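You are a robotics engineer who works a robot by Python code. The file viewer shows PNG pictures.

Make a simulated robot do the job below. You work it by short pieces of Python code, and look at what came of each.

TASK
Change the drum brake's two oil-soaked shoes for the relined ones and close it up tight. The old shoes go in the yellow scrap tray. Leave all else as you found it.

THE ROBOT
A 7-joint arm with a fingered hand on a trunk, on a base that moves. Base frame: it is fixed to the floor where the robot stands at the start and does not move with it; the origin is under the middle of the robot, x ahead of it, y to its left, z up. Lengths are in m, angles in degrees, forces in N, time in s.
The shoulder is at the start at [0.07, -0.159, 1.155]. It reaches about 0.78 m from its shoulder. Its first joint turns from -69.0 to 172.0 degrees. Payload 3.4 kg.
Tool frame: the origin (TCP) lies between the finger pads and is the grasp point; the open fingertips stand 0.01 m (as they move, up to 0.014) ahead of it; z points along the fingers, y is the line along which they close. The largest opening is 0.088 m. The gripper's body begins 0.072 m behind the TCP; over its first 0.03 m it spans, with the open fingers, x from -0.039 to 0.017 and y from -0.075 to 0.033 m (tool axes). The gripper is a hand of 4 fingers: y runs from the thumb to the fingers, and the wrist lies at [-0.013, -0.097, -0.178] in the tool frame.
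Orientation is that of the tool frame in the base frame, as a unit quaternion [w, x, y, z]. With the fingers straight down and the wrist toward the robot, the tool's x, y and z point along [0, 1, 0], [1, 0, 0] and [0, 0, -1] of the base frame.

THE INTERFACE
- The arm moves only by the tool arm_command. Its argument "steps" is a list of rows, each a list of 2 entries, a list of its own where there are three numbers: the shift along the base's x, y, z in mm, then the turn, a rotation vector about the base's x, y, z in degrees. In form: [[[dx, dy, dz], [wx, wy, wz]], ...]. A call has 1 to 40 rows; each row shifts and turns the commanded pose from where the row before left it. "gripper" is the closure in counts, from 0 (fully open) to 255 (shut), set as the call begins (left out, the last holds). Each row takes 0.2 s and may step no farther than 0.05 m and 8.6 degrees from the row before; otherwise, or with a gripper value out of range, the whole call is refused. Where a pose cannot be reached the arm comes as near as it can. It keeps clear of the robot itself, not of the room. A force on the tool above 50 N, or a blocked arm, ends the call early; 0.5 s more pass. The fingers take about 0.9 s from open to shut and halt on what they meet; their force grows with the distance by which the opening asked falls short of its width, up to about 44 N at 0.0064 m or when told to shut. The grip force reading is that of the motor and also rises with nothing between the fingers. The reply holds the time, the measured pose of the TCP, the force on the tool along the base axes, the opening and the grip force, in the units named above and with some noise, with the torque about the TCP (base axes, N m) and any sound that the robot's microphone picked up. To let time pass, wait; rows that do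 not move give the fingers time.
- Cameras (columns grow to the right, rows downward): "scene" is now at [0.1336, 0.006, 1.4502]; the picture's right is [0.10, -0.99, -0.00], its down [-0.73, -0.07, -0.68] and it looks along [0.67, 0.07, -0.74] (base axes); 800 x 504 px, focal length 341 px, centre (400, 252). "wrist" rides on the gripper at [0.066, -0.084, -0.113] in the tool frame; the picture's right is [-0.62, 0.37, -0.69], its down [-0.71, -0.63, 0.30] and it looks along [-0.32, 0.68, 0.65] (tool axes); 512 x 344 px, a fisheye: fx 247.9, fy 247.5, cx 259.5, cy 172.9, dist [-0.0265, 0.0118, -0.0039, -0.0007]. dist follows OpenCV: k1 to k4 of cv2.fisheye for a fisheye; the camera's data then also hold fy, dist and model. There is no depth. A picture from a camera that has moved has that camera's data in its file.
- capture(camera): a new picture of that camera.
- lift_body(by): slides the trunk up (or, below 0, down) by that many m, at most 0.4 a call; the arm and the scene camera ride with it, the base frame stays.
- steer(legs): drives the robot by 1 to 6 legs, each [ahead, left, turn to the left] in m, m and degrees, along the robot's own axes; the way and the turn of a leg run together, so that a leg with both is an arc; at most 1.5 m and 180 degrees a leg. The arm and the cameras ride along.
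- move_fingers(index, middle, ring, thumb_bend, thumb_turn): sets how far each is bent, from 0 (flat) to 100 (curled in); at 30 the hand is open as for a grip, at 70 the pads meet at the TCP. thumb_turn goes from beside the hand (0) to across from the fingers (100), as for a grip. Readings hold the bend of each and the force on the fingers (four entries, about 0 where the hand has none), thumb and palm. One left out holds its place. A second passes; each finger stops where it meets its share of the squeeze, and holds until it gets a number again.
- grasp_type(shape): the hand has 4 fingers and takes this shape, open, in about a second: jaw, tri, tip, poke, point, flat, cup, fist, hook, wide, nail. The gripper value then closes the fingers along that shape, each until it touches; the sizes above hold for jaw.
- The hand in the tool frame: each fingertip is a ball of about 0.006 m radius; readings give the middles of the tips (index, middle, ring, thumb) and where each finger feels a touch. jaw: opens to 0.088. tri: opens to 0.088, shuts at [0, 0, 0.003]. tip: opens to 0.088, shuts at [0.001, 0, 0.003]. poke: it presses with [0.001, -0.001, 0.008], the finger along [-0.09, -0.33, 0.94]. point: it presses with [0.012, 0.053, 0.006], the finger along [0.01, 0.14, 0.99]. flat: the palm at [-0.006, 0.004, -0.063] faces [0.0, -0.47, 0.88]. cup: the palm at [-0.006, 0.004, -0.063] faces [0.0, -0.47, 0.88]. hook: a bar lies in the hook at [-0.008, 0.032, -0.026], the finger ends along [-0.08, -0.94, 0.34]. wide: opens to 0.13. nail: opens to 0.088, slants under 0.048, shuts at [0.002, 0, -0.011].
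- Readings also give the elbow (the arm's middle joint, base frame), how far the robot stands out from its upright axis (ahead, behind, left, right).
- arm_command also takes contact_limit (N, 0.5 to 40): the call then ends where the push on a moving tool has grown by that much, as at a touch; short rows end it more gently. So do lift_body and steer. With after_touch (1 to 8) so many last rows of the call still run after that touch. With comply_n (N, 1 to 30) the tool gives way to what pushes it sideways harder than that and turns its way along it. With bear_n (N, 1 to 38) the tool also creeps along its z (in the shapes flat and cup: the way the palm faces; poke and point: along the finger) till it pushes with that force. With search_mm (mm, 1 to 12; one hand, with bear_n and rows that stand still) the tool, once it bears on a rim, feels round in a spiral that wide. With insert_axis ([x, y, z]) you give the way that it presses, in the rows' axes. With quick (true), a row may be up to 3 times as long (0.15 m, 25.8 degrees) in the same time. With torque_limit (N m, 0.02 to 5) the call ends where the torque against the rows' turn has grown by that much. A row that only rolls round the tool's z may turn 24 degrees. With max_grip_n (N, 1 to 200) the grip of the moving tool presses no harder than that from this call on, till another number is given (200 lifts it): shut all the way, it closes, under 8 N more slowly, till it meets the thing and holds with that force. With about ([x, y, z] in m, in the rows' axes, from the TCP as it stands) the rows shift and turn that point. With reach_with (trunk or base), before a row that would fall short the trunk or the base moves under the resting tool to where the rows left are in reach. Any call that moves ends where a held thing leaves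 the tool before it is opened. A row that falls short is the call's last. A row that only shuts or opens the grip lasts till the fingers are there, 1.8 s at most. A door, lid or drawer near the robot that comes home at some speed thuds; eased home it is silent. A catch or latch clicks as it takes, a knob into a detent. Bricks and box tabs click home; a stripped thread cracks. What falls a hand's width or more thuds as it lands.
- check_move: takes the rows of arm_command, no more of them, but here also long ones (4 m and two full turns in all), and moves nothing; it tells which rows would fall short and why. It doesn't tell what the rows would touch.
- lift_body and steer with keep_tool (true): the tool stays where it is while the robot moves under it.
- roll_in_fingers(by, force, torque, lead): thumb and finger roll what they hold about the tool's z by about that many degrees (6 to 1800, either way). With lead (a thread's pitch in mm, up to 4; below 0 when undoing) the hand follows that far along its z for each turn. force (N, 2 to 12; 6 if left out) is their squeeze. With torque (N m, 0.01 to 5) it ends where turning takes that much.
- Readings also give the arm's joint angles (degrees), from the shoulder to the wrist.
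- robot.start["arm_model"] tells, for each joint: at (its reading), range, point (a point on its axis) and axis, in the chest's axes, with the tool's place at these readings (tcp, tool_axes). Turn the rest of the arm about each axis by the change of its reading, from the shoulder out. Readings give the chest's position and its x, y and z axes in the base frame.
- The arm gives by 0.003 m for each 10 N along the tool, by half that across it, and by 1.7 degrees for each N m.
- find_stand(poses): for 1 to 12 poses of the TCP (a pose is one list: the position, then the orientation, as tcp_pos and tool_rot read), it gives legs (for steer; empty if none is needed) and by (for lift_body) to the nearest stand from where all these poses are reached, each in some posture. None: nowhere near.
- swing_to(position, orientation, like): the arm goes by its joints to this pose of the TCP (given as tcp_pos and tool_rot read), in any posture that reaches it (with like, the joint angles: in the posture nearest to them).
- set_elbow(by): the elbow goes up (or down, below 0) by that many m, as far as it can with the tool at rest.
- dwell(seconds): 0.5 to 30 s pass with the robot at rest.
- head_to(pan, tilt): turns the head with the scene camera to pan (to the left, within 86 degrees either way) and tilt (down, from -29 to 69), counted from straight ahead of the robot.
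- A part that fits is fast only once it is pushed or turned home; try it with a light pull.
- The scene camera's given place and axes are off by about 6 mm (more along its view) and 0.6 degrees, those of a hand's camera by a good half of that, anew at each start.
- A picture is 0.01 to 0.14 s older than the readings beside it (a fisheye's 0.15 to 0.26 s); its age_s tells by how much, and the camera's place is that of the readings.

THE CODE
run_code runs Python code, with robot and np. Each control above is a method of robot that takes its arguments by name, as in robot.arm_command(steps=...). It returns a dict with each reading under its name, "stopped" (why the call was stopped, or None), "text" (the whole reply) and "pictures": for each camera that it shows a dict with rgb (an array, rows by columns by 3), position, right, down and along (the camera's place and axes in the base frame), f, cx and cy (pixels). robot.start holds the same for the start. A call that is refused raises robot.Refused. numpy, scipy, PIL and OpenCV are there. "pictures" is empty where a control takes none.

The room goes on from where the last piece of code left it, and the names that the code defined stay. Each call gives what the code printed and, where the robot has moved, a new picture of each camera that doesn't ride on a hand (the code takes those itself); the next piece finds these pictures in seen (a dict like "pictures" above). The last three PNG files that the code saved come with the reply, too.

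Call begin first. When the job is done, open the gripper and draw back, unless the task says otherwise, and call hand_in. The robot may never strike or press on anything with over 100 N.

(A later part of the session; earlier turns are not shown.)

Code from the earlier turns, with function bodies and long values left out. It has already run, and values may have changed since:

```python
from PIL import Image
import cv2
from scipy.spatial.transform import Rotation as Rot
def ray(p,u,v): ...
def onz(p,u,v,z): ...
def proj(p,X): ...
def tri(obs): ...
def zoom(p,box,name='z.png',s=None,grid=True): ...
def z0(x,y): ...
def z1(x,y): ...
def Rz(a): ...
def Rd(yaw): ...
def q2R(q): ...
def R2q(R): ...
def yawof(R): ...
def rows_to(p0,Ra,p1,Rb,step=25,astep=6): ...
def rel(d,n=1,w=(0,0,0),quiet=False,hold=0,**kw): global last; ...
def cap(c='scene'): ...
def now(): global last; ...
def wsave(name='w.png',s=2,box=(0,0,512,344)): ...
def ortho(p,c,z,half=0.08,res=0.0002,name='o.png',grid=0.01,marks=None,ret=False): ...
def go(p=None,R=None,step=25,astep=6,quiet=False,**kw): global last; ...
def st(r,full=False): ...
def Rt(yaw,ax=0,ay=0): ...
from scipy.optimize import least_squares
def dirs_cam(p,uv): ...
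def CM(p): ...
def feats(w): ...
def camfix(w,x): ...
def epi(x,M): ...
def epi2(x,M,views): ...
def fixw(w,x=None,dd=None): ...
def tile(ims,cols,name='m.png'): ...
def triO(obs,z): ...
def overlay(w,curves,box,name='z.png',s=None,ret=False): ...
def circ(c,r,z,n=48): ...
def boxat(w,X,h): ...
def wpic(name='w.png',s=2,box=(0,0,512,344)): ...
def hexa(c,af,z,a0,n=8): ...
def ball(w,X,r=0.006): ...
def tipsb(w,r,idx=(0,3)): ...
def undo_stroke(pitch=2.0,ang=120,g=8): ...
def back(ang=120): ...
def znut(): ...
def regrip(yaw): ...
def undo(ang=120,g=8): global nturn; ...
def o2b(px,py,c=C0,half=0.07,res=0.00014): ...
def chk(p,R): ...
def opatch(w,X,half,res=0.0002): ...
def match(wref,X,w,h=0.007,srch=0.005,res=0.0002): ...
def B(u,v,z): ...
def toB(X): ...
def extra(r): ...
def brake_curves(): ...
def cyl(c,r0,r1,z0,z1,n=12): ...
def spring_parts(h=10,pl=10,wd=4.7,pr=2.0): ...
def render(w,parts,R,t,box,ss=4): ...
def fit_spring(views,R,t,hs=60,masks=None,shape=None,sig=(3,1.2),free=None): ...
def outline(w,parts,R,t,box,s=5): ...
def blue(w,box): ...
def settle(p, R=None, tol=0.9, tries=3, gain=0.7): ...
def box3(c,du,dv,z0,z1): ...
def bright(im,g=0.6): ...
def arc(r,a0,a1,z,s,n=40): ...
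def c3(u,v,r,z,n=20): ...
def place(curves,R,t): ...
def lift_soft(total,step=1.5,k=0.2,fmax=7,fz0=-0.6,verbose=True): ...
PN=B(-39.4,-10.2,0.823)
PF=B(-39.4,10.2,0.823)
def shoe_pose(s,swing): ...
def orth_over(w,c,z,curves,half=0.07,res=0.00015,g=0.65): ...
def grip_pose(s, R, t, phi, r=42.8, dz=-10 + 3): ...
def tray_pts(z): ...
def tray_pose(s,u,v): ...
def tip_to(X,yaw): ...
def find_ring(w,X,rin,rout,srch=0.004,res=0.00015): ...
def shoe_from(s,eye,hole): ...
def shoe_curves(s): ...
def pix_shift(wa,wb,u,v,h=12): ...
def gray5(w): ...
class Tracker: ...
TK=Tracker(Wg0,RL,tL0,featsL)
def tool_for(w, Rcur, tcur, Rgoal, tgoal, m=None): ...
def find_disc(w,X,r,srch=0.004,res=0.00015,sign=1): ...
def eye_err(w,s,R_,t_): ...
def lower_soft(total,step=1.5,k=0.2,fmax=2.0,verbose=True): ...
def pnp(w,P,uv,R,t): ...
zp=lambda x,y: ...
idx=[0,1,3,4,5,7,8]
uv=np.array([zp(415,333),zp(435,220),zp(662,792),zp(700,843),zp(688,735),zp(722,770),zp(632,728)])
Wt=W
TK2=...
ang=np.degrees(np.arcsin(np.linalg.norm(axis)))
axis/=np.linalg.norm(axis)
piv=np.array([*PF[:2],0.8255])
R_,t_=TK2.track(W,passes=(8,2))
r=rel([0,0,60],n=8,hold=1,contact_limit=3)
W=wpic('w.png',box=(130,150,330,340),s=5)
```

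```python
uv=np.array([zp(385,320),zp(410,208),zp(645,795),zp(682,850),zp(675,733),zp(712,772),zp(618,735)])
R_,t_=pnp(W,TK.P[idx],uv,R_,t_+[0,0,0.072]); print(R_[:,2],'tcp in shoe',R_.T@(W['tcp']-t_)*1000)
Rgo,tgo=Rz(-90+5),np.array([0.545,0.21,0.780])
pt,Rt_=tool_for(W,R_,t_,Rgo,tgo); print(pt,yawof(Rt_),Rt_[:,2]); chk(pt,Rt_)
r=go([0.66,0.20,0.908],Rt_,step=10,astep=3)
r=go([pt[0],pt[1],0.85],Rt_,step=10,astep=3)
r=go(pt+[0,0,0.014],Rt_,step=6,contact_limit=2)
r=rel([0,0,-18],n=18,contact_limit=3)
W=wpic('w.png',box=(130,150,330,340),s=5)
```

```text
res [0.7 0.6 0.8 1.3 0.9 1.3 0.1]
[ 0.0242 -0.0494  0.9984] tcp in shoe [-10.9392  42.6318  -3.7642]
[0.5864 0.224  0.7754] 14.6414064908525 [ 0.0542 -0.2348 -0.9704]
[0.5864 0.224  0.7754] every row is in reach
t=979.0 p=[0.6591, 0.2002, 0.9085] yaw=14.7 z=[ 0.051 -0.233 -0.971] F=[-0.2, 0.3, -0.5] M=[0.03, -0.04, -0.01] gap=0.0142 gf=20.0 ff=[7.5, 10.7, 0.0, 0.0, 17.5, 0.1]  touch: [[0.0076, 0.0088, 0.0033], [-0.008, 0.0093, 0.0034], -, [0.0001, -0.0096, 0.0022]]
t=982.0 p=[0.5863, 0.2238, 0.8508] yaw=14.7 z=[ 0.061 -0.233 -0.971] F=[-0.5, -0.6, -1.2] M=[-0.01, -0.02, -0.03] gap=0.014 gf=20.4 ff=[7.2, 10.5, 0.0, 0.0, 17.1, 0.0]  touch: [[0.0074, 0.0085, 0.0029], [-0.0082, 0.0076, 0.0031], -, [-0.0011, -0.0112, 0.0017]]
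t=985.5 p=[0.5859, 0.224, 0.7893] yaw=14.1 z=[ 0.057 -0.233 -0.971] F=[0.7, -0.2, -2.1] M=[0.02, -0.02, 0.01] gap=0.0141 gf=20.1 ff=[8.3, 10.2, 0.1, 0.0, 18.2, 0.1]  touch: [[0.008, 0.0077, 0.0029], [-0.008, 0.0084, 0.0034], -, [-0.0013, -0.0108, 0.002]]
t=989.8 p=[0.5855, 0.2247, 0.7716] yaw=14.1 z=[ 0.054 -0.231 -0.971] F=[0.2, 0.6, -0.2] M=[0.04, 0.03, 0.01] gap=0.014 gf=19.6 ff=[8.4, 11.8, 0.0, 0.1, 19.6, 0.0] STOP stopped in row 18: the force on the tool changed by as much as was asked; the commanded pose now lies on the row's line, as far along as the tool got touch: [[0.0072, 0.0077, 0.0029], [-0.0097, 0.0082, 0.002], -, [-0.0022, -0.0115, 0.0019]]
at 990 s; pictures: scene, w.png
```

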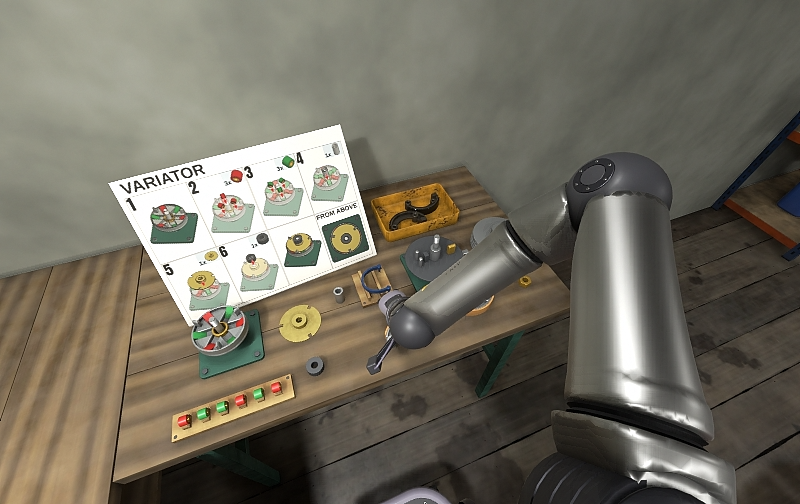

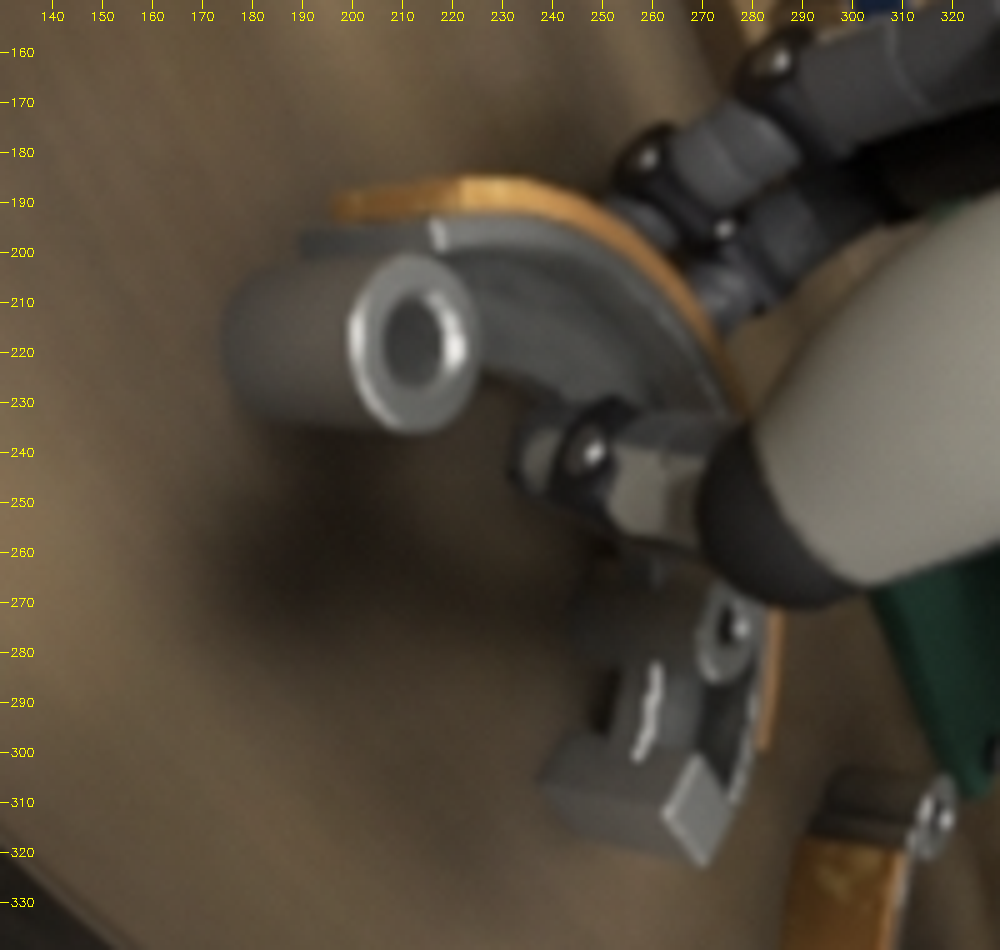

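```python
r=rel([0,0,0],hold=2,gripper=168)
r=rel([0,0,40],n=8,quiet=True,contact_limit=2)
VL=[]
for pos,yaw in [([0.635,0.20,0.84],50),([0.615,0.19,0.83],20)]:
    r=go(pos,yaw,quiet=True); VL.append(wpic(None))
def locate(views,s,R,t,srch=0.008):
    E=[find_ring(w,R@np.array([-0.0394,0.0102*s,0])+t,0.0048,0.009,srch) for w in views]; H=[find_ring(w,R@np.array([0.0253,0.031*s,0])+t,0.0033,0.0073,srch) for w in views]
    print([((e[0][:2]*1000).round(1),round(e[1],2)) for e in E+H])
    eye=np.mean([e[0] for e in E],0); hole=np.mean([e[0] for e in H],0); R,t,a=shoe_from(s,eye,hole); print(t,a,np.linalg.norm(eye-hole)); return R,t
RL,tL=locate(VL,1,Rgo,tgo)
tile([orth_over(w,(0.57,0.21),0.780,place(shoe_curves(1),RL,tL),half=0.06,res=0.0002,g=1) for w in VL],2)
```

```text
t=992.0 p=[0.5852, 0.2245, 0.7711] yaw=14.1 z=[ 0.057 -0.233 -0.971] F=[-0.2, -0.14, 0.05] M=[-0.02, -0.02, 0.03] gap=0.0318 gf=0.1 ff=[0.0, 0.0, 0.1, 0.0, 0.0, 0.1]  
[(array([549.2, 251. ]), 0.74), (array([549.6, 250.1]), 0.77), (array([576.2, 188.8]), 0.59), (array([576.2, 188.2]), 0.66)]
[0.543  0.2105 0.78  ] 5.5237225754243156 0.0676547039255603
at 1000 s; pictures: scene, m.png
```

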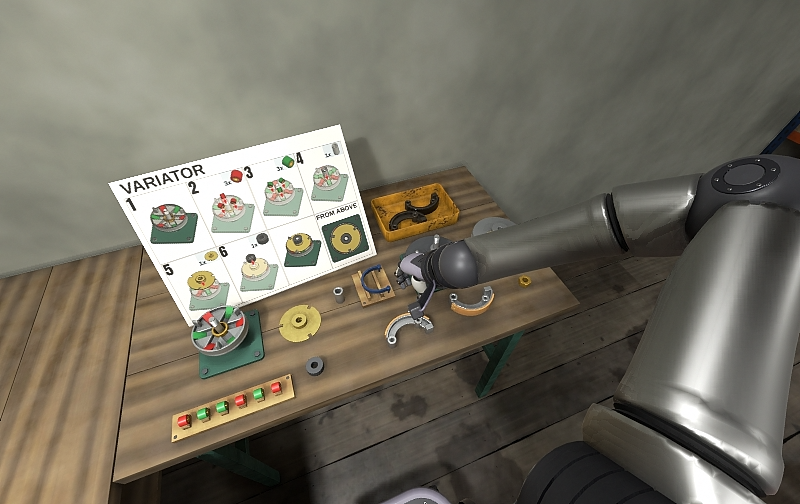

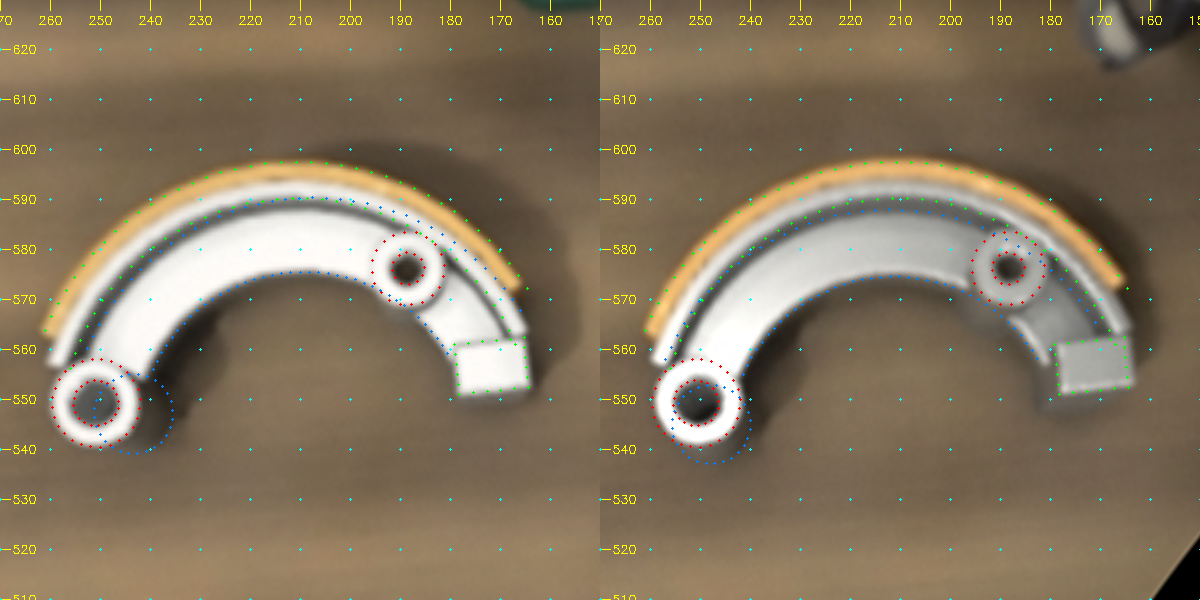

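```python
gp,gy=grip_pose(1,RL,tL,124,r=44.6,dz=-7.8); print(gp,gy); chk(gp,gy)
r=go(gp+[0,0,0.04],gy,step=10,quiet=True)
W=settle(gp+[0,0,0.022])
r=rel([0,0,-21],n=14,contact_limit=2,quiet=True)
Wg0=settle(gp,tol=0.7)
e0,q=find_ring(Wg0,RL@np.array([-0.0394,0.0102,0])+tL,0.0048,0.009); print(e0-(RL@np.array([-0.0394,0.0102,0])+tL),q)
r=rel([0,0,0],hold=6,gripper=255,max_grip_n=36); print(r['fingertips'])
Wg1=wpic(None)
r=rel([0,0,8],n=4,hold=3)
Wg2=wpic(None)
r=robot.dwell(seconds=8); st(r)
Wg3=wpic(None)
tile([overlay(w,[],(170,170,310,344),None,s=4,ret=True) for w in (Wg0,Wg1,Wg2,Wg3)],2)
```

```text
[0.5774 0.2389 0.7722] 39.523722575424316
[0.5774 0.2389 0.7722] every row is in reach
settled, err [ 0.3 -0.5  0.9] yaw 39.4
settled, err [-0.1 -0.2 -0.8] yaw 39.4
[ 0.0005 -0.0007  0.    ] 0.801795244216919
t=1017.3 p=[0.5772, 0.2382, 0.7712] yaw=39.4 z=[-0.002  0.001 -1.   ] F=[0.27, 0.17, 0.1] M=[0.02, 0.01, -0.02] gap=0.013 gf=25.6 ff=[13.3, 11.0, 0.0, 0.0, 24.7, 0.0]  touch: [[0.0061, 0.0086, 0.0028], [-0.0085, 0.009, 0.0035], -, [-0.0002, -0.0113, 0.0019]]
[[0.0071, 0.0117, 0.0026], [-0.0086, 0.0122, 0.0026], [-0.0214, -0.0061, -0.0526], [0.0003, -0.0143, 0.0025]]
t=1019.4 p=[0.5763, 0.2393, 0.7784] yaw=39.4 z=[-0.002  0.001 -1.   ] F=[0.21, -0.19, -0.84] M=[0.03, 0.0, 0.02] gap=0.0124 gf=25.9 ff=[12.4, 11.5, 0.0, 0.1, 24.3, 0.1]  touch: [[0.0064, 0.0091, 0.0024], [-0.0088, 0.0093, 0.0034], -, [-0.0013, -0.0116, 0.0021]]
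t=1027.9 p=[0.5763, 0.2394, 0.7784] yaw=39.4 z=[-0.002  0.001 -1.   ] F=[0.01, 0.04, -0.9] M=[0.03, 0.01, 0.02] gap=0.0119 gf=25.5 ff=[10.9, 11.5, 0.1, 0.1, 23.3, 0.1]  touch: [[0.0075, 0.0086, 0.0032], [-0.0081, 0.0077, 0.0017], -, [0.0002, -0.0108, 0.002]]
at 1028 s; pictures: scene, m.png
```

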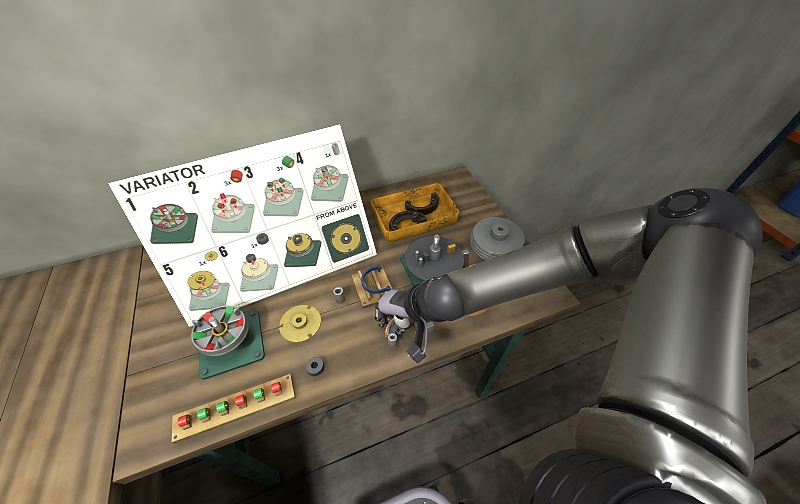

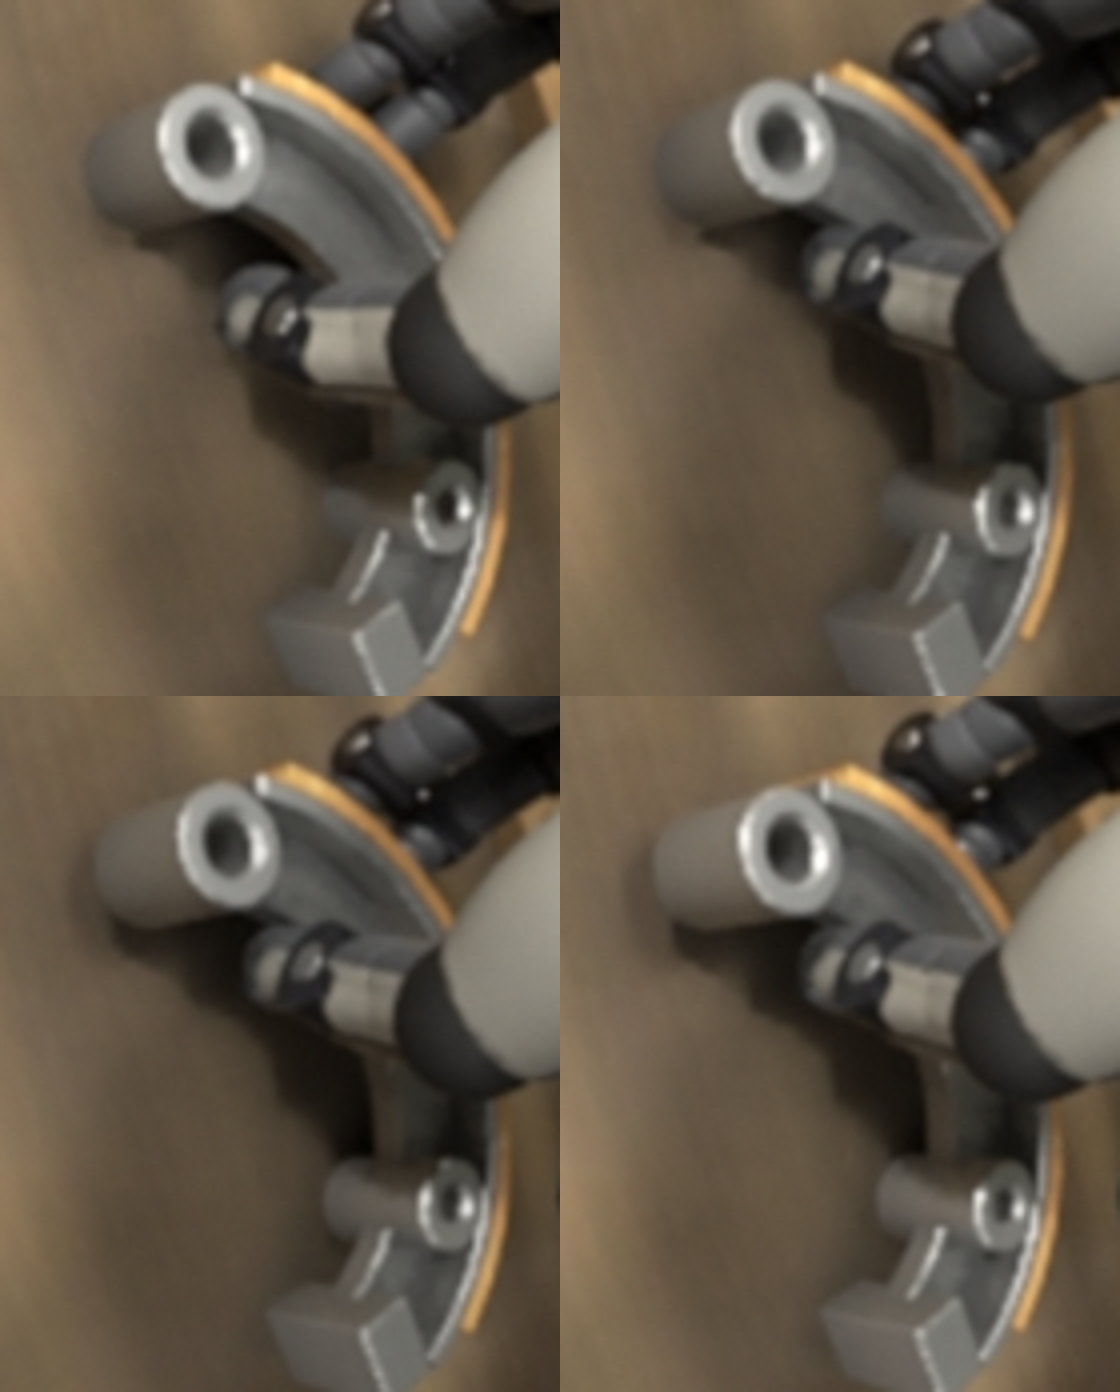

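```python
PAD=30
def gray5(w): return cv2.resize(cv2.copyMakeBorder(cv2.cvtColor(w['rgb'],cv2.COLOR_RGB2GRAY).astype(np.float32),0,PAD,0,0,cv2.BORDER_REPLICATE),None,fx=5,fy=5,interpolation=cv2.INTER_CUBIC)
class Tracker:
    def __init__(s,wref,R,t,feats,gpt,sig=(1.2,1.2,0.4)):
        s.g=gray5(wref); s.uv=np.array([f[:2] for f in feats],float); s.h=[f[3] for f in feats]; s.gpt=np.array(gpt); s.sig=np.array(sig)
        X=np.array([onz(wref,f[0],f[1],t[2]+f[2]/1000) for f in feats]); s.P=(X-t)@R
        C=CM(wref); s.Rc=C.T@R; s.tc=C.T@(t-wref['position']); s.Rc0=s.Rc.copy(); s.tc0=s.tc.copy()
    def track(s,w,passes=(10,2),verbose=True):
        C=CM(w); R=C@s.Rc; t=w['position']+C@s.tc; g=gray5(w)
        for sr in passes:
            pred=proj(w,s.P@R.T+t); obs=[];sc=[]
            for (u,v),(pu,pv),h in zip(s.uv,pred,s.h):
                U,V_=int(round(u*5+2)),int(round(v*5+2)); PU,PV=int(round(pu*5+2)),int(round(pv*5+2)); H_=h*5;S_=sr*5
                m=cv2.matchTemplate(g[PV-H_-S_:PV+H_+S_+1,PU-H_-S_:PU+H_+S_+1],s.g[V_-H_:V_+H_+1,U-H_:U+H_+1],cv2.TM_CCOEFF_NORMED);_,mx,_,loc=cv2.minMaxLoc(m)
                obs.append([u+(PU+loc[0]-S_-U)/5,v+(PV+loc[1]-S_-V_)/5]);sc.append(mx)
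            obs=np.array(obs);sc=np.array(sc);wt=np.clip((sc-0.65)/0.3,0.01,1); wt[0]*=3
            R0_=C@s.Rc0;t0_=w['position']+C@s.tc0; pc=s.gpt
            def pose(x): 
                Rn=R0_@Rot.from_rotvec(np.radians(x[3:])).as_matrix(); return Rn,t0_+R0_@(pc+x[:3]/1000)-Rn@pc
            def f(x):
                Rn,tn=pose(x); e=((proj(w,s.P@Rn.T+tn)-obs)*wt[:,None]/0.6).ravel()
                return np.concatenate([np.sign(e)*np.sqrt(2*(np.sqrt(1+e**2)-1)),x[:3]/s.sig,x[3:]/6])
            sol=least_squares(f,np.zeros(6)+1e-3); R,t=pose(sol.x)
        s.Rc=C.T@R; s.tc=C.T@(t-w['position'])
        if verbose: print('shift',sol.x.round(1),'ncc',sc.round(2),'res',np.linalg.norm(proj(w,s.P@R.T+t)-obs,axis=1).round(1),'up',R[:,2].round(3))
        return R,t
tL0=tL+(e0-(RL@np.array([-0.0394,0.0102,0])+tL))
a=np.radians(124); gpt=np.array([np.cos(a)*0.0446,np.sin(a)*0.0446,-0.010])
TK=Tracker(Wg0,RL,tL0,[(222,206,0,13),(231,191.5,0,5),(238.3,186,0,5),(281.3,296.3,0,9),(258.8,328.8,0,5),(269.5,320,0,5),(286.5,327.5,0,5),(277.5,335,0,4)],gpt)
for w in (Wg1,Wg2,Wg3): R_,t_=TK.track(w)
Rgo,tgo=shoe_pose(1,28)
pt,Rt_=tool_for(Wg3,R_,t_,Rgo,tgo); print(pt,yawof(Rt_),Rt_[:,2])
r=rel([5,0,124],n=10,quiet=True)
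chk(pt,Rt_)
r=go([pt[0],pt[1],0.902],Rt_,step=12,astep=4); print(r['joint angles'])
r=go(pt+[0,0,0.046],Rt_,step=6,contact_limit=2)
W=wpic(None); R_,t_=TK.track(W); e,zb=eye_err(W,1,R_,t_)
def show_shoe(W,s,R_,t_,box=(150,150,330,344),g=0.8):
    im=overlay(W,place(shoe_curves(s),R_,t_)+[np.vstack([circ(P[:2],0.0035,0.8245,12) for P in (PN,PF)])]+brake_curves()[:2],box,None,ret=True); Image.fromarray(bright(im,g)).save('z.png')
show_shoe(W,1,R_,t_)
```

```text
shift [ 0.6  1.   0.1 -1.1 -0.  -1.6] ncc [0.98 0.99 1.   0.92 0.99 0.99 0.99 0.98] res [0.  0.8 0.1 0.5 0.1 0.3 0.3 0.3] up [0.019 0.002 1.   ]
shift [ 0.8  1.2  0.1 -1.8  1.4 -0.1] ncc [0.98 0.97 0.99 0.9  0.98 0.99 0.98 0.9 ] res [0.  0.1 0.2 0.4 0.2 0.1 0.3 0.3] up [ 0.033 -0.021  0.999]
shift [ 0.9  0.8  0.  -2.3  3.3  0.6] ncc [0.96 0.92 0.98 0.86 0.97 0.98 0.97 0.88] res [0.  0.3 0.2 0.5 0.3 0.1 0.3 0.2] up [ 0.046 -0.052  0.998]
[0.7391 0.1518 0.8141] 66.88176309155929 [ 0.0627 -0.0251 -0.9977]
[0.7391 0.1518 0.8141] every row is in reach
t=1036.0 p=[0.739, 0.15, 0.9018] yaw=66.8 z=[ 0.067 -0.02  -0.998] F=[0.1, 0.1, 0.2] M=[0.0, 0.02, 0.02] gap=0.0094 gf=36.1 ff=[9.1, 22.5, 0.0, 0.0, 32.4, 0.0]  touch: [[0.0035, 0.0046, 0.0016], [-0.008, 0.013, 0.0031], -, [-0.0123, -0.0069, -0.0006]]
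[123.9, 15.7, -13.1, 70.1, -129.6, 54.0, 66.2]
!! off by 11.9 mm 0.4 deg touch: [[0.0077, 0.0128, 0.0035], [-0.0048, -0.0034, 0.0003], -, [0.0178, -0.0041, -0.0011]]
t=1038.7 p=[0.7399, 0.1533, 0.8719] yaw=66.7 z=[ 0.063 -0.031 -0.998] F=[-0.3, 0.1, -0.3] M=[0.01, -0.01, -0.01] gap=0.0071 gf=35.8 ff=[33.8, 13.8, 0.0, 0.0, 45.6, 0.0] STOP stopped in row 8: the force on the tool changed by as much as was asked; the commanded pose now lies on the row's line, as far along as the tool got touch: [[0.0077, 0.0128, 0.0035], [-0.0048, -0.0034, 0.0003], -, [0.0178, -0.0041, -0.0011]]
shift [ 0.7  0.   0.  -2.6  0.6  1.6] ncc [ 0.08  0.59  0.76 -0.16  0.73 -0.62  0.6   0.46] res [3.  2.6 0.5 4.  1.  3.3 2.3 4.5] up [-0.023  0.049  0.999]
other pin off [0.  0.5] 0.97 err bottom [-0.6  0.5] err top [-0.2 -0.5] bottom z 0.8599
at 1039 s; pictures: scene, z.png
```

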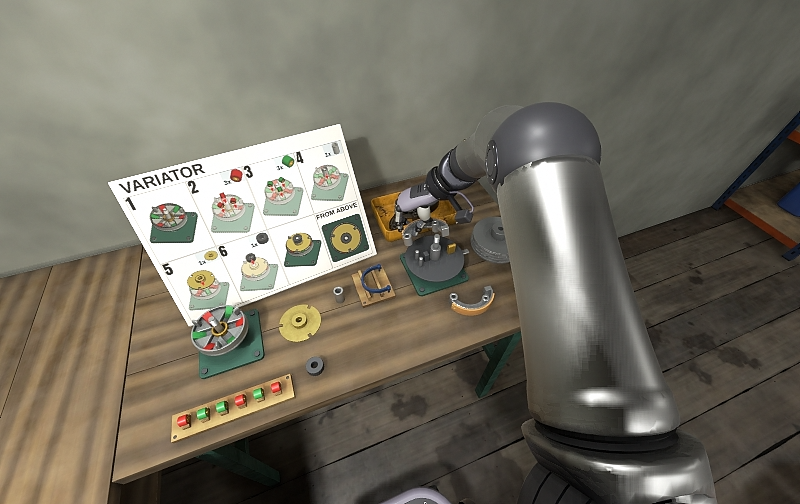

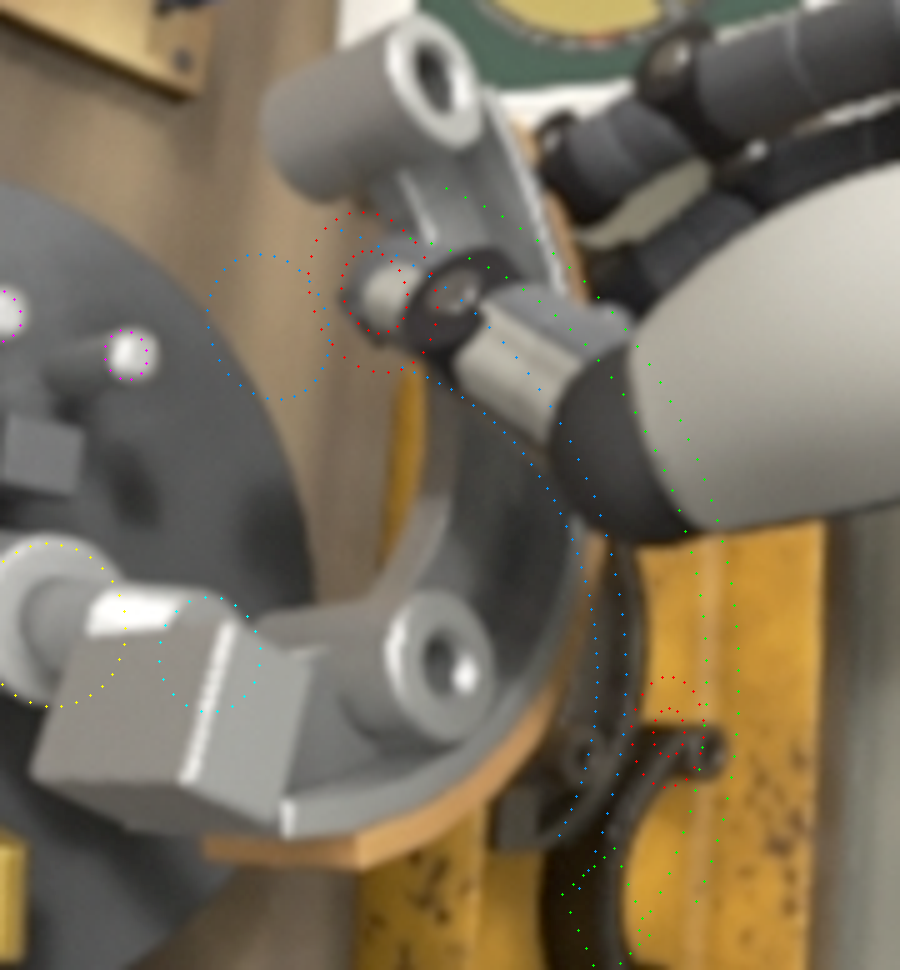

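```python
p=np.array(last['tcp_pos']); d=(np.array([0.602,0.215])-p[:2])*1000
rows=[[[0,0,8],[0,0,0]]]*4+[[[d[0]/8,d[1]/8,0],[0,0,0]]]*8+[[[0,0,-14.5],[0,0,0]]]*7
r=robot.arm_command(steps=rows); st(r); print(r['fingertips'])
W=wpic('w.png')
```

```text
t=1040.5 p=[0.7415, 0.1543, 0.8868] yaw=66.9 z=[ 0.064 -0.027 -0.998] F=[0.2, 0.8, 0.1] M=[-0.01, 0.01, 0.0] gap=0.0 gf=35.5 ff=[0.1, 0.0, 0.1, 0.0, 0.0, 0.0] STOP stopped in row 4: the held thing left the tool; the commanded pose is now the measured one 
[[0.0051, -0.0041, 0.0009], [-0.0076, 0.0053, 0.0032], [-0.0203, -0.0062, -0.0482], [-0.0123, 0.0109, -0.0048]]
at 1041 s; pictures: scene, w.png
```

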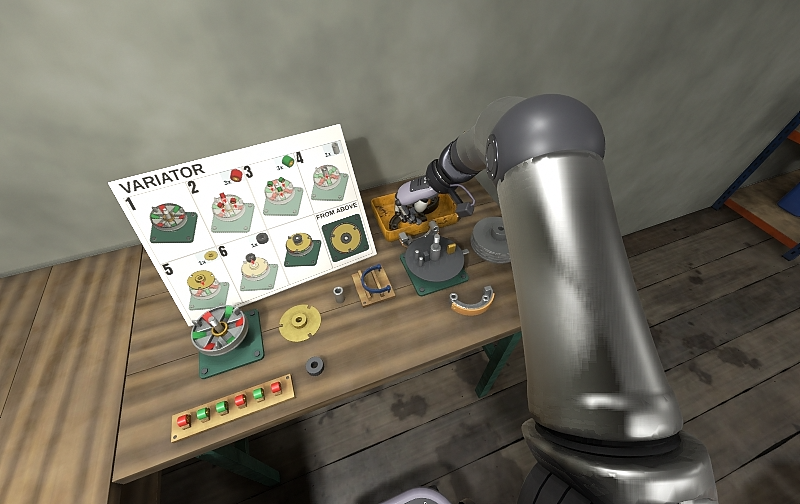

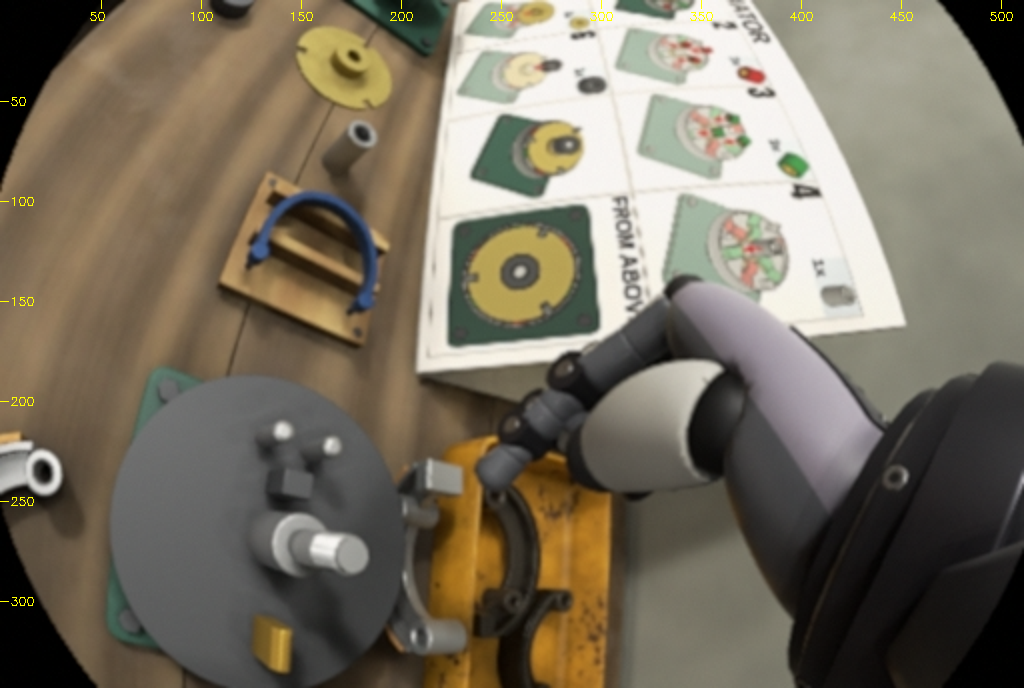

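```python
r=rel([0,0,10],hold=3,gripper=100,max_grip_n=18); print(r['fingertips'])
r=robot.grasp_type(shape='tip'); print(r['fingertips'])
VF=[]
for pos,yaw in [([0.80,0.15,0.90],75),([0.83,0.11,0.89],40),([0.81,0.07,0.89],0),([0.80,0.06,0.89],-25)]:
    r=go(pos,yaw,quiet=True); VF.append(wpic(None))
tile([bright(overlay(w,[],boxat(w,[0.79,0.12,0.785],80),None,s=4,ret=True),0.8) for w in VF],2)
S=cap(); u,v=proj(S,[0.78,0.12,0.78])[0]; zoom(S,(int(u)-60,int(v)-50,int(u)+60,int(v)+50),'s.png')
```

```text
t=1042.2 p=[0.7401, 0.1538, 0.8974] yaw=66.9 z=[ 0.064 -0.027 -0.998] F=[0.06, 0.01, 0.03] M=[0.02, 0.0, 0.01] gap=0.0515 gf=0.0 ff=[0.0, 0.0, 0.0, 0.1, 0.1, 0.0]  
[[0.0073, 0.0316, 0.0037], [-0.0067, 0.0336, 0.0044], [-0.0208, -0.0056, -0.0469], [0.0006, -0.0331, 0.0021]]
[[0.0013, 0.0496, 0.0025], [-0.0086, -0.0029, -0.0348], [-0.0208, -0.0056, -0.0469], [-0.0001, -0.0496, 0.0011]]
!! off by 7.9 mm 1.5 deg out of reach, approached as far as the arm can: row 3 (row 3: the arm is stretched; short by 0.009 m and 1.0 degrees)
at 1054 s; pictures: scene, m.png, s.png
```

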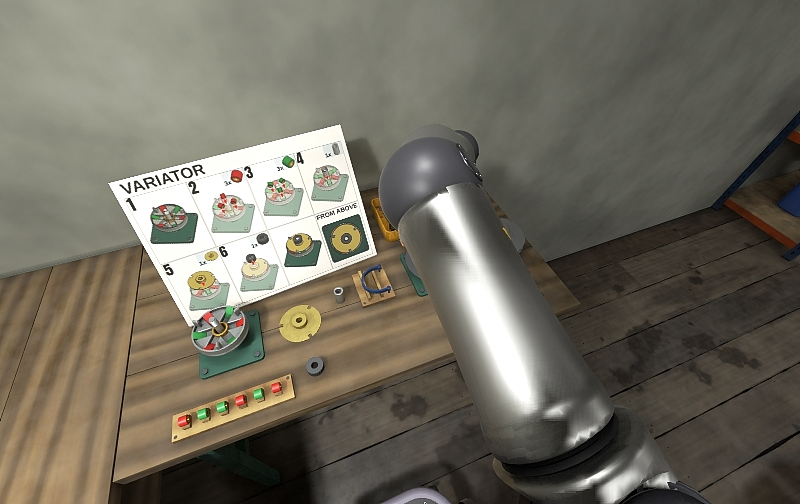

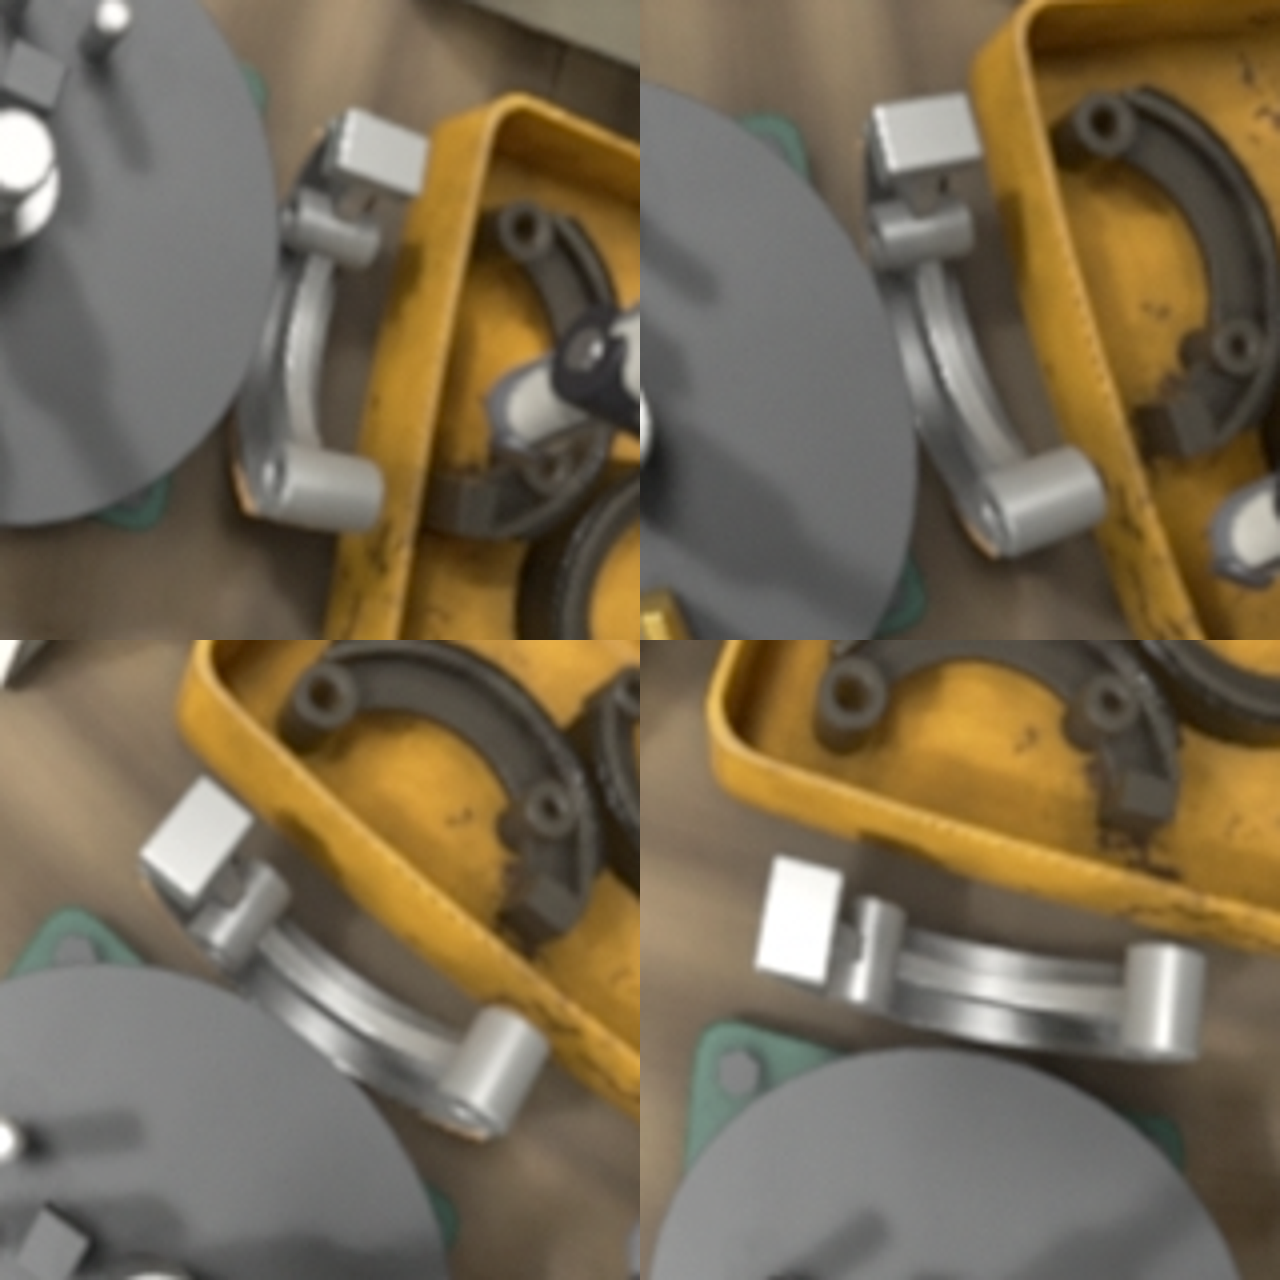

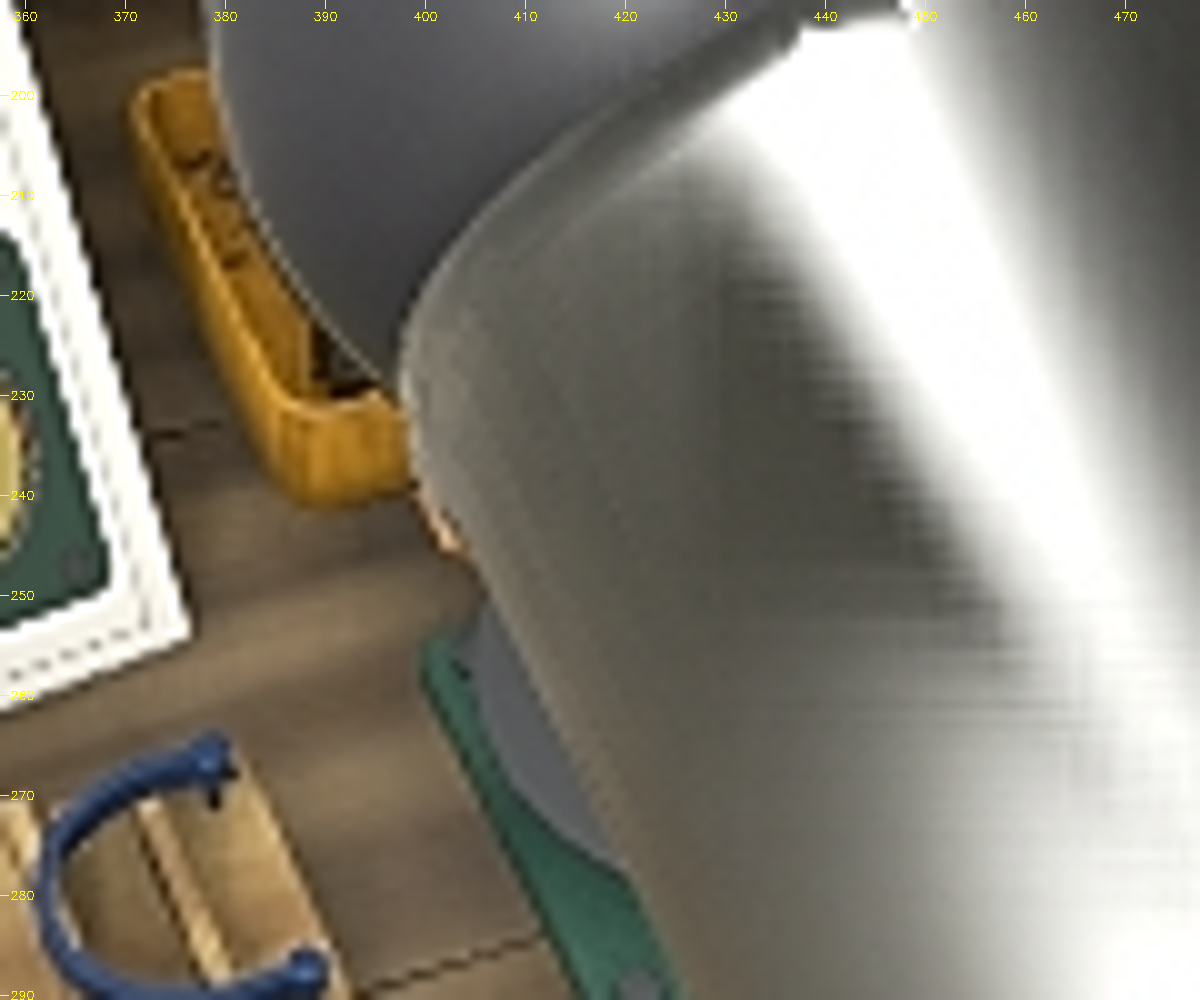

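```python
bx=[boxat(w,[0.79,0.12,0.785],80) for w in VF]
def T4(pts): return tri([(VF[i],bx[i][0]+p[0]/4-.5,bx[i][1]+p[1]/4-.5) for i,p in enumerate(pts) if p])
Q={'fo':[(352,108),(233,105),(142,215),(116,327)],'bo':[(430,135),(325,95),(205,137),(137,217)],'bi':[(420,193),(340,155),(252,180),(203,233)],'fi':[(337,163),(247,168),(192,257),(186,343)],'eye':[(272,480),(350,515),(462,472),None]}
QQ={}
for k,v in Q.items(): QQ[k],e=T4(v); print(k,(QQ[k]*1000).round(1),e)
Pm=np.array([[47,5,0],[47,5,-20],[33,5,-20],[33,5,0],[-39.4,10.2,0]])/1000; Pw=np.array([QQ[k] for k in ('fo','bo','bi','fi','eye')])
Rr,_=Rot.align_vectors(Pw-Pw.mean(0),Pm-Pm.mean(0)); Rc_=Rr.as_matrix(); tc_=Pw.mean(0)-Rc_@Pm.mean(0); print(Rc_,tc_,'lowest',min(c[:,2].min() for c in place(shoe_curves(1),Rc_,tc_)))
tile([overlay(w,place(shoe_curves(1),Rc_,tc_),b,None,s=4,ret=True) for w,b in zip(VF,bx)],2)
ortho(VF[2],(0.79,0.115),0.802,half=0.07,res=0.00015)
```

```text
fo [770.2 164.  809.1] [0.1, 0.7, 0.6, 0.6]
bo [790.6 166.2 810.4] [1.0, 0.5, 0.6, 0.7]
bi [792.8 153.  809.5] [0.4, 0.6, 0.3, 0.9]
fi [771.8 150.7 809.4] [0.6, 1.0, 0.3, 1.2]
eye [780.8  79.6 804.4] [0.7, 0.5, 0.2]
[[-0.116   0.0314 -0.9927]
 [ 0.9932  0.0026 -0.116 ]
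 [-0.0011 -0.9995 -0.0315]] [0.7759 0.1178 0.8144] lowest 0.7598290552404185
at 1054 s; pictures: m.png, o.png
```

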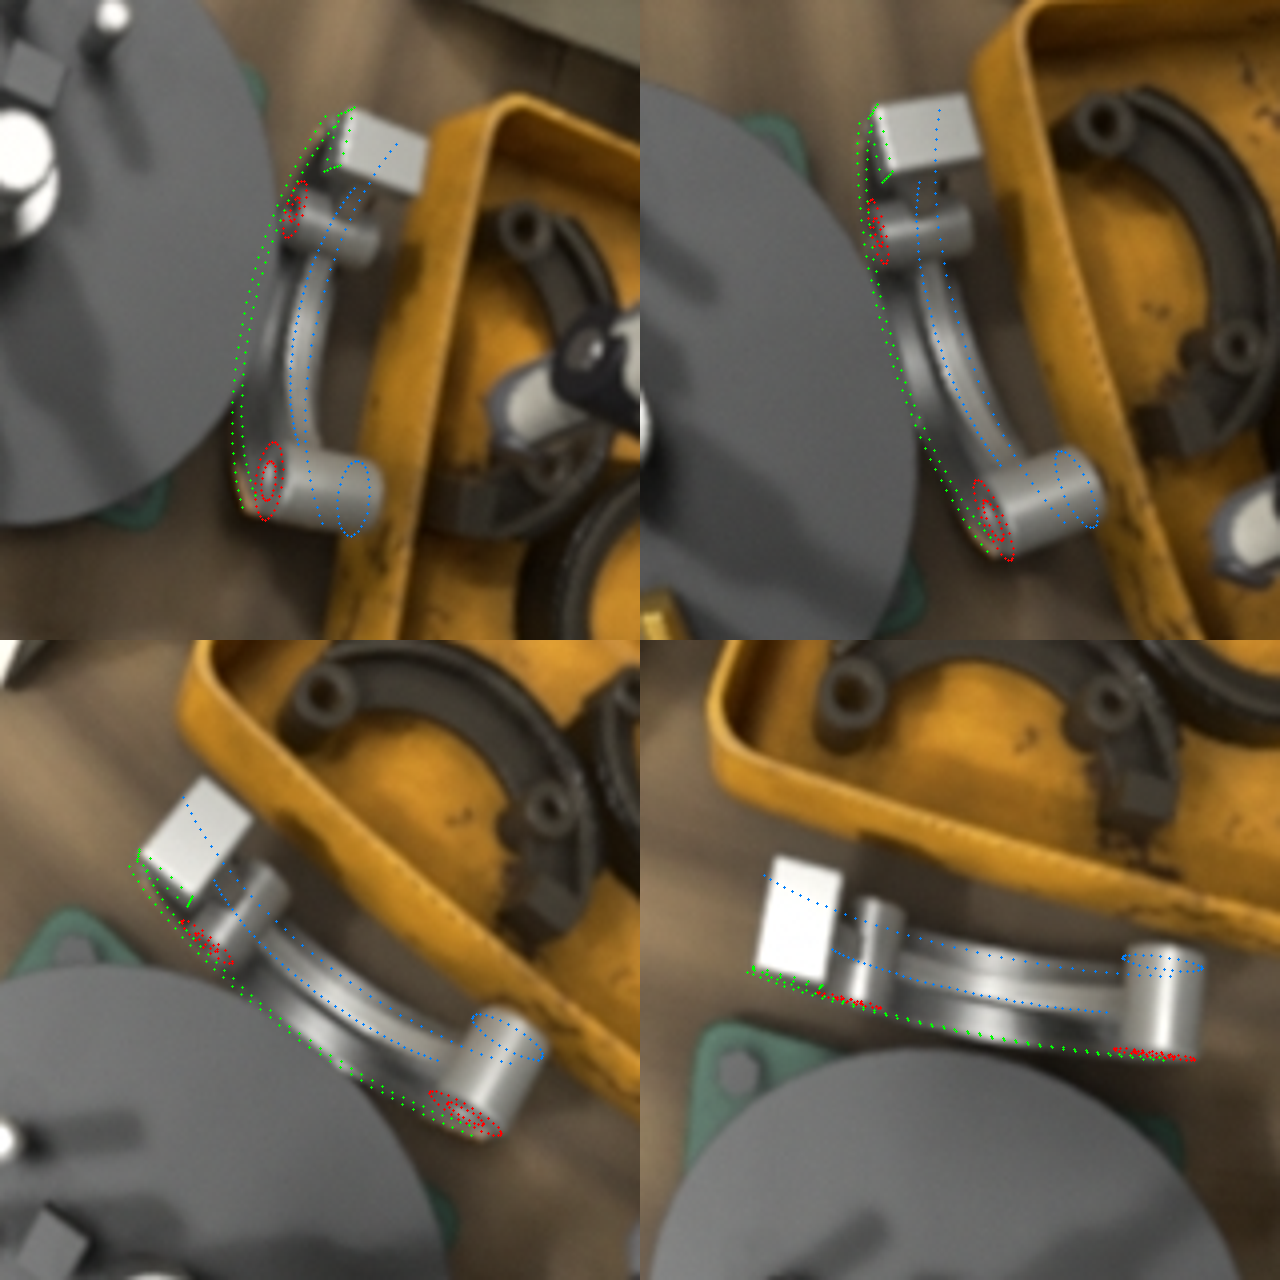

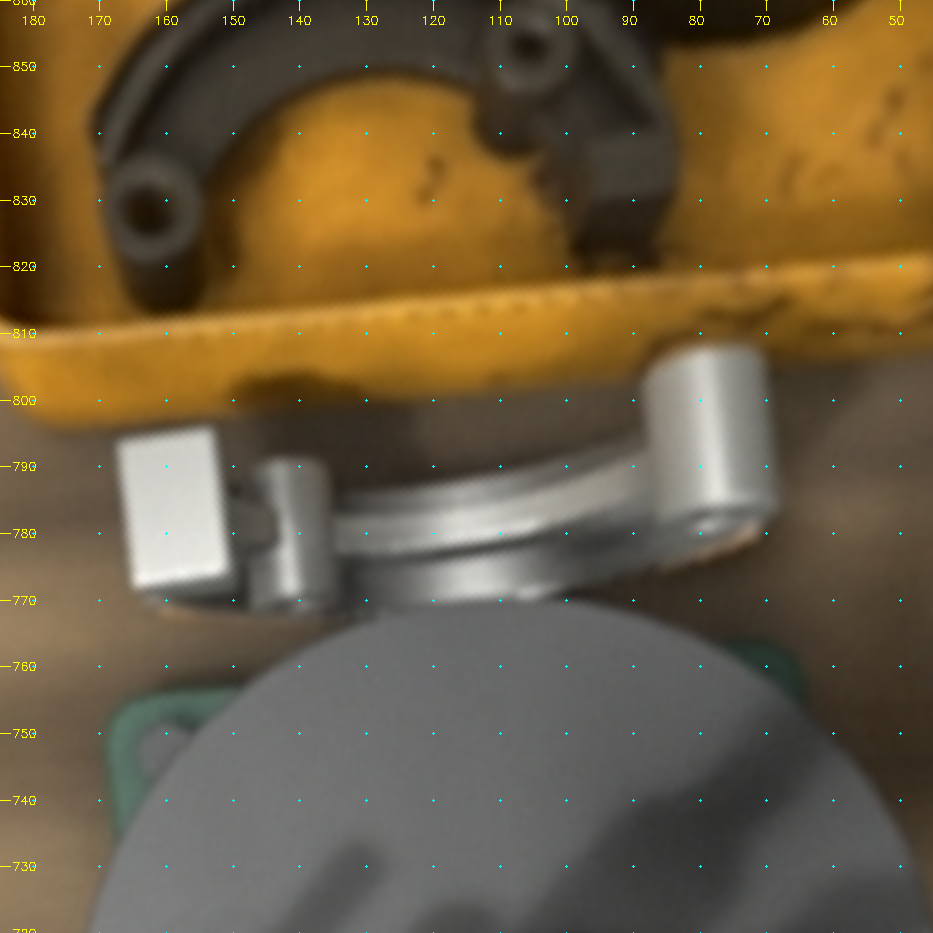

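```python
EYE=np.array([0.7912,0.0809,0.8078]); gy=6.6
r=rel([0,0,0],hold=1,gripper=169,max_grip_n=14); print(r['fingertips'])
r=go(EYE+[0,0,0.06],gy,quiet=True)
W=settle(EYE+[0,0,0.022])
r=rel([0,0,-21],n=14,contact_limit=1.5)
W=settle(EYE,tol=0.7) if not r['stopped'] else wpic(None)
overlay(W,place(shoe_curves(1),Rc_,tc_)+[tipsb(W,last)],(130,110,330,310))
```

```text
t=1055.9 p=[0.801, 0.0602, 0.8894] yaw=-24.9 z=[ 0.003  0.002 -1.   ] F=[0.05, -0.03, -0.05] M=[0.0, 0.01, -0.02] gap=0.0274 gf=0.0 ff=[0.1, 0.1, 0.0, 0.0, 0.0, 0.0]  
[[-0.0003, 0.0188, 0.0032], [-0.0067, -0.0032, -0.0399], [-0.0221, -0.0061, -0.0462], [-0.0001, -0.0196, 0.0017]]
settled, err [ 1.2 -1.3  2. ] yaw 6.2
t=1065.5 p=[0.7921, 0.0801, 0.8117] yaw=6.2 z=[ 0.  0. -1.] F=[0.1, -0.1, 0.5] M=[-0.01, 0.01, -0.03] gap=0.0286 gf=0.1 ff=[0.0, 0.1, 0.0, 0.0, 0.0, 0.0]  
settled, err [ 0.5 -0.4 -0. ] yaw 6.2
at 1067 s; pictures: scene, z.png
```

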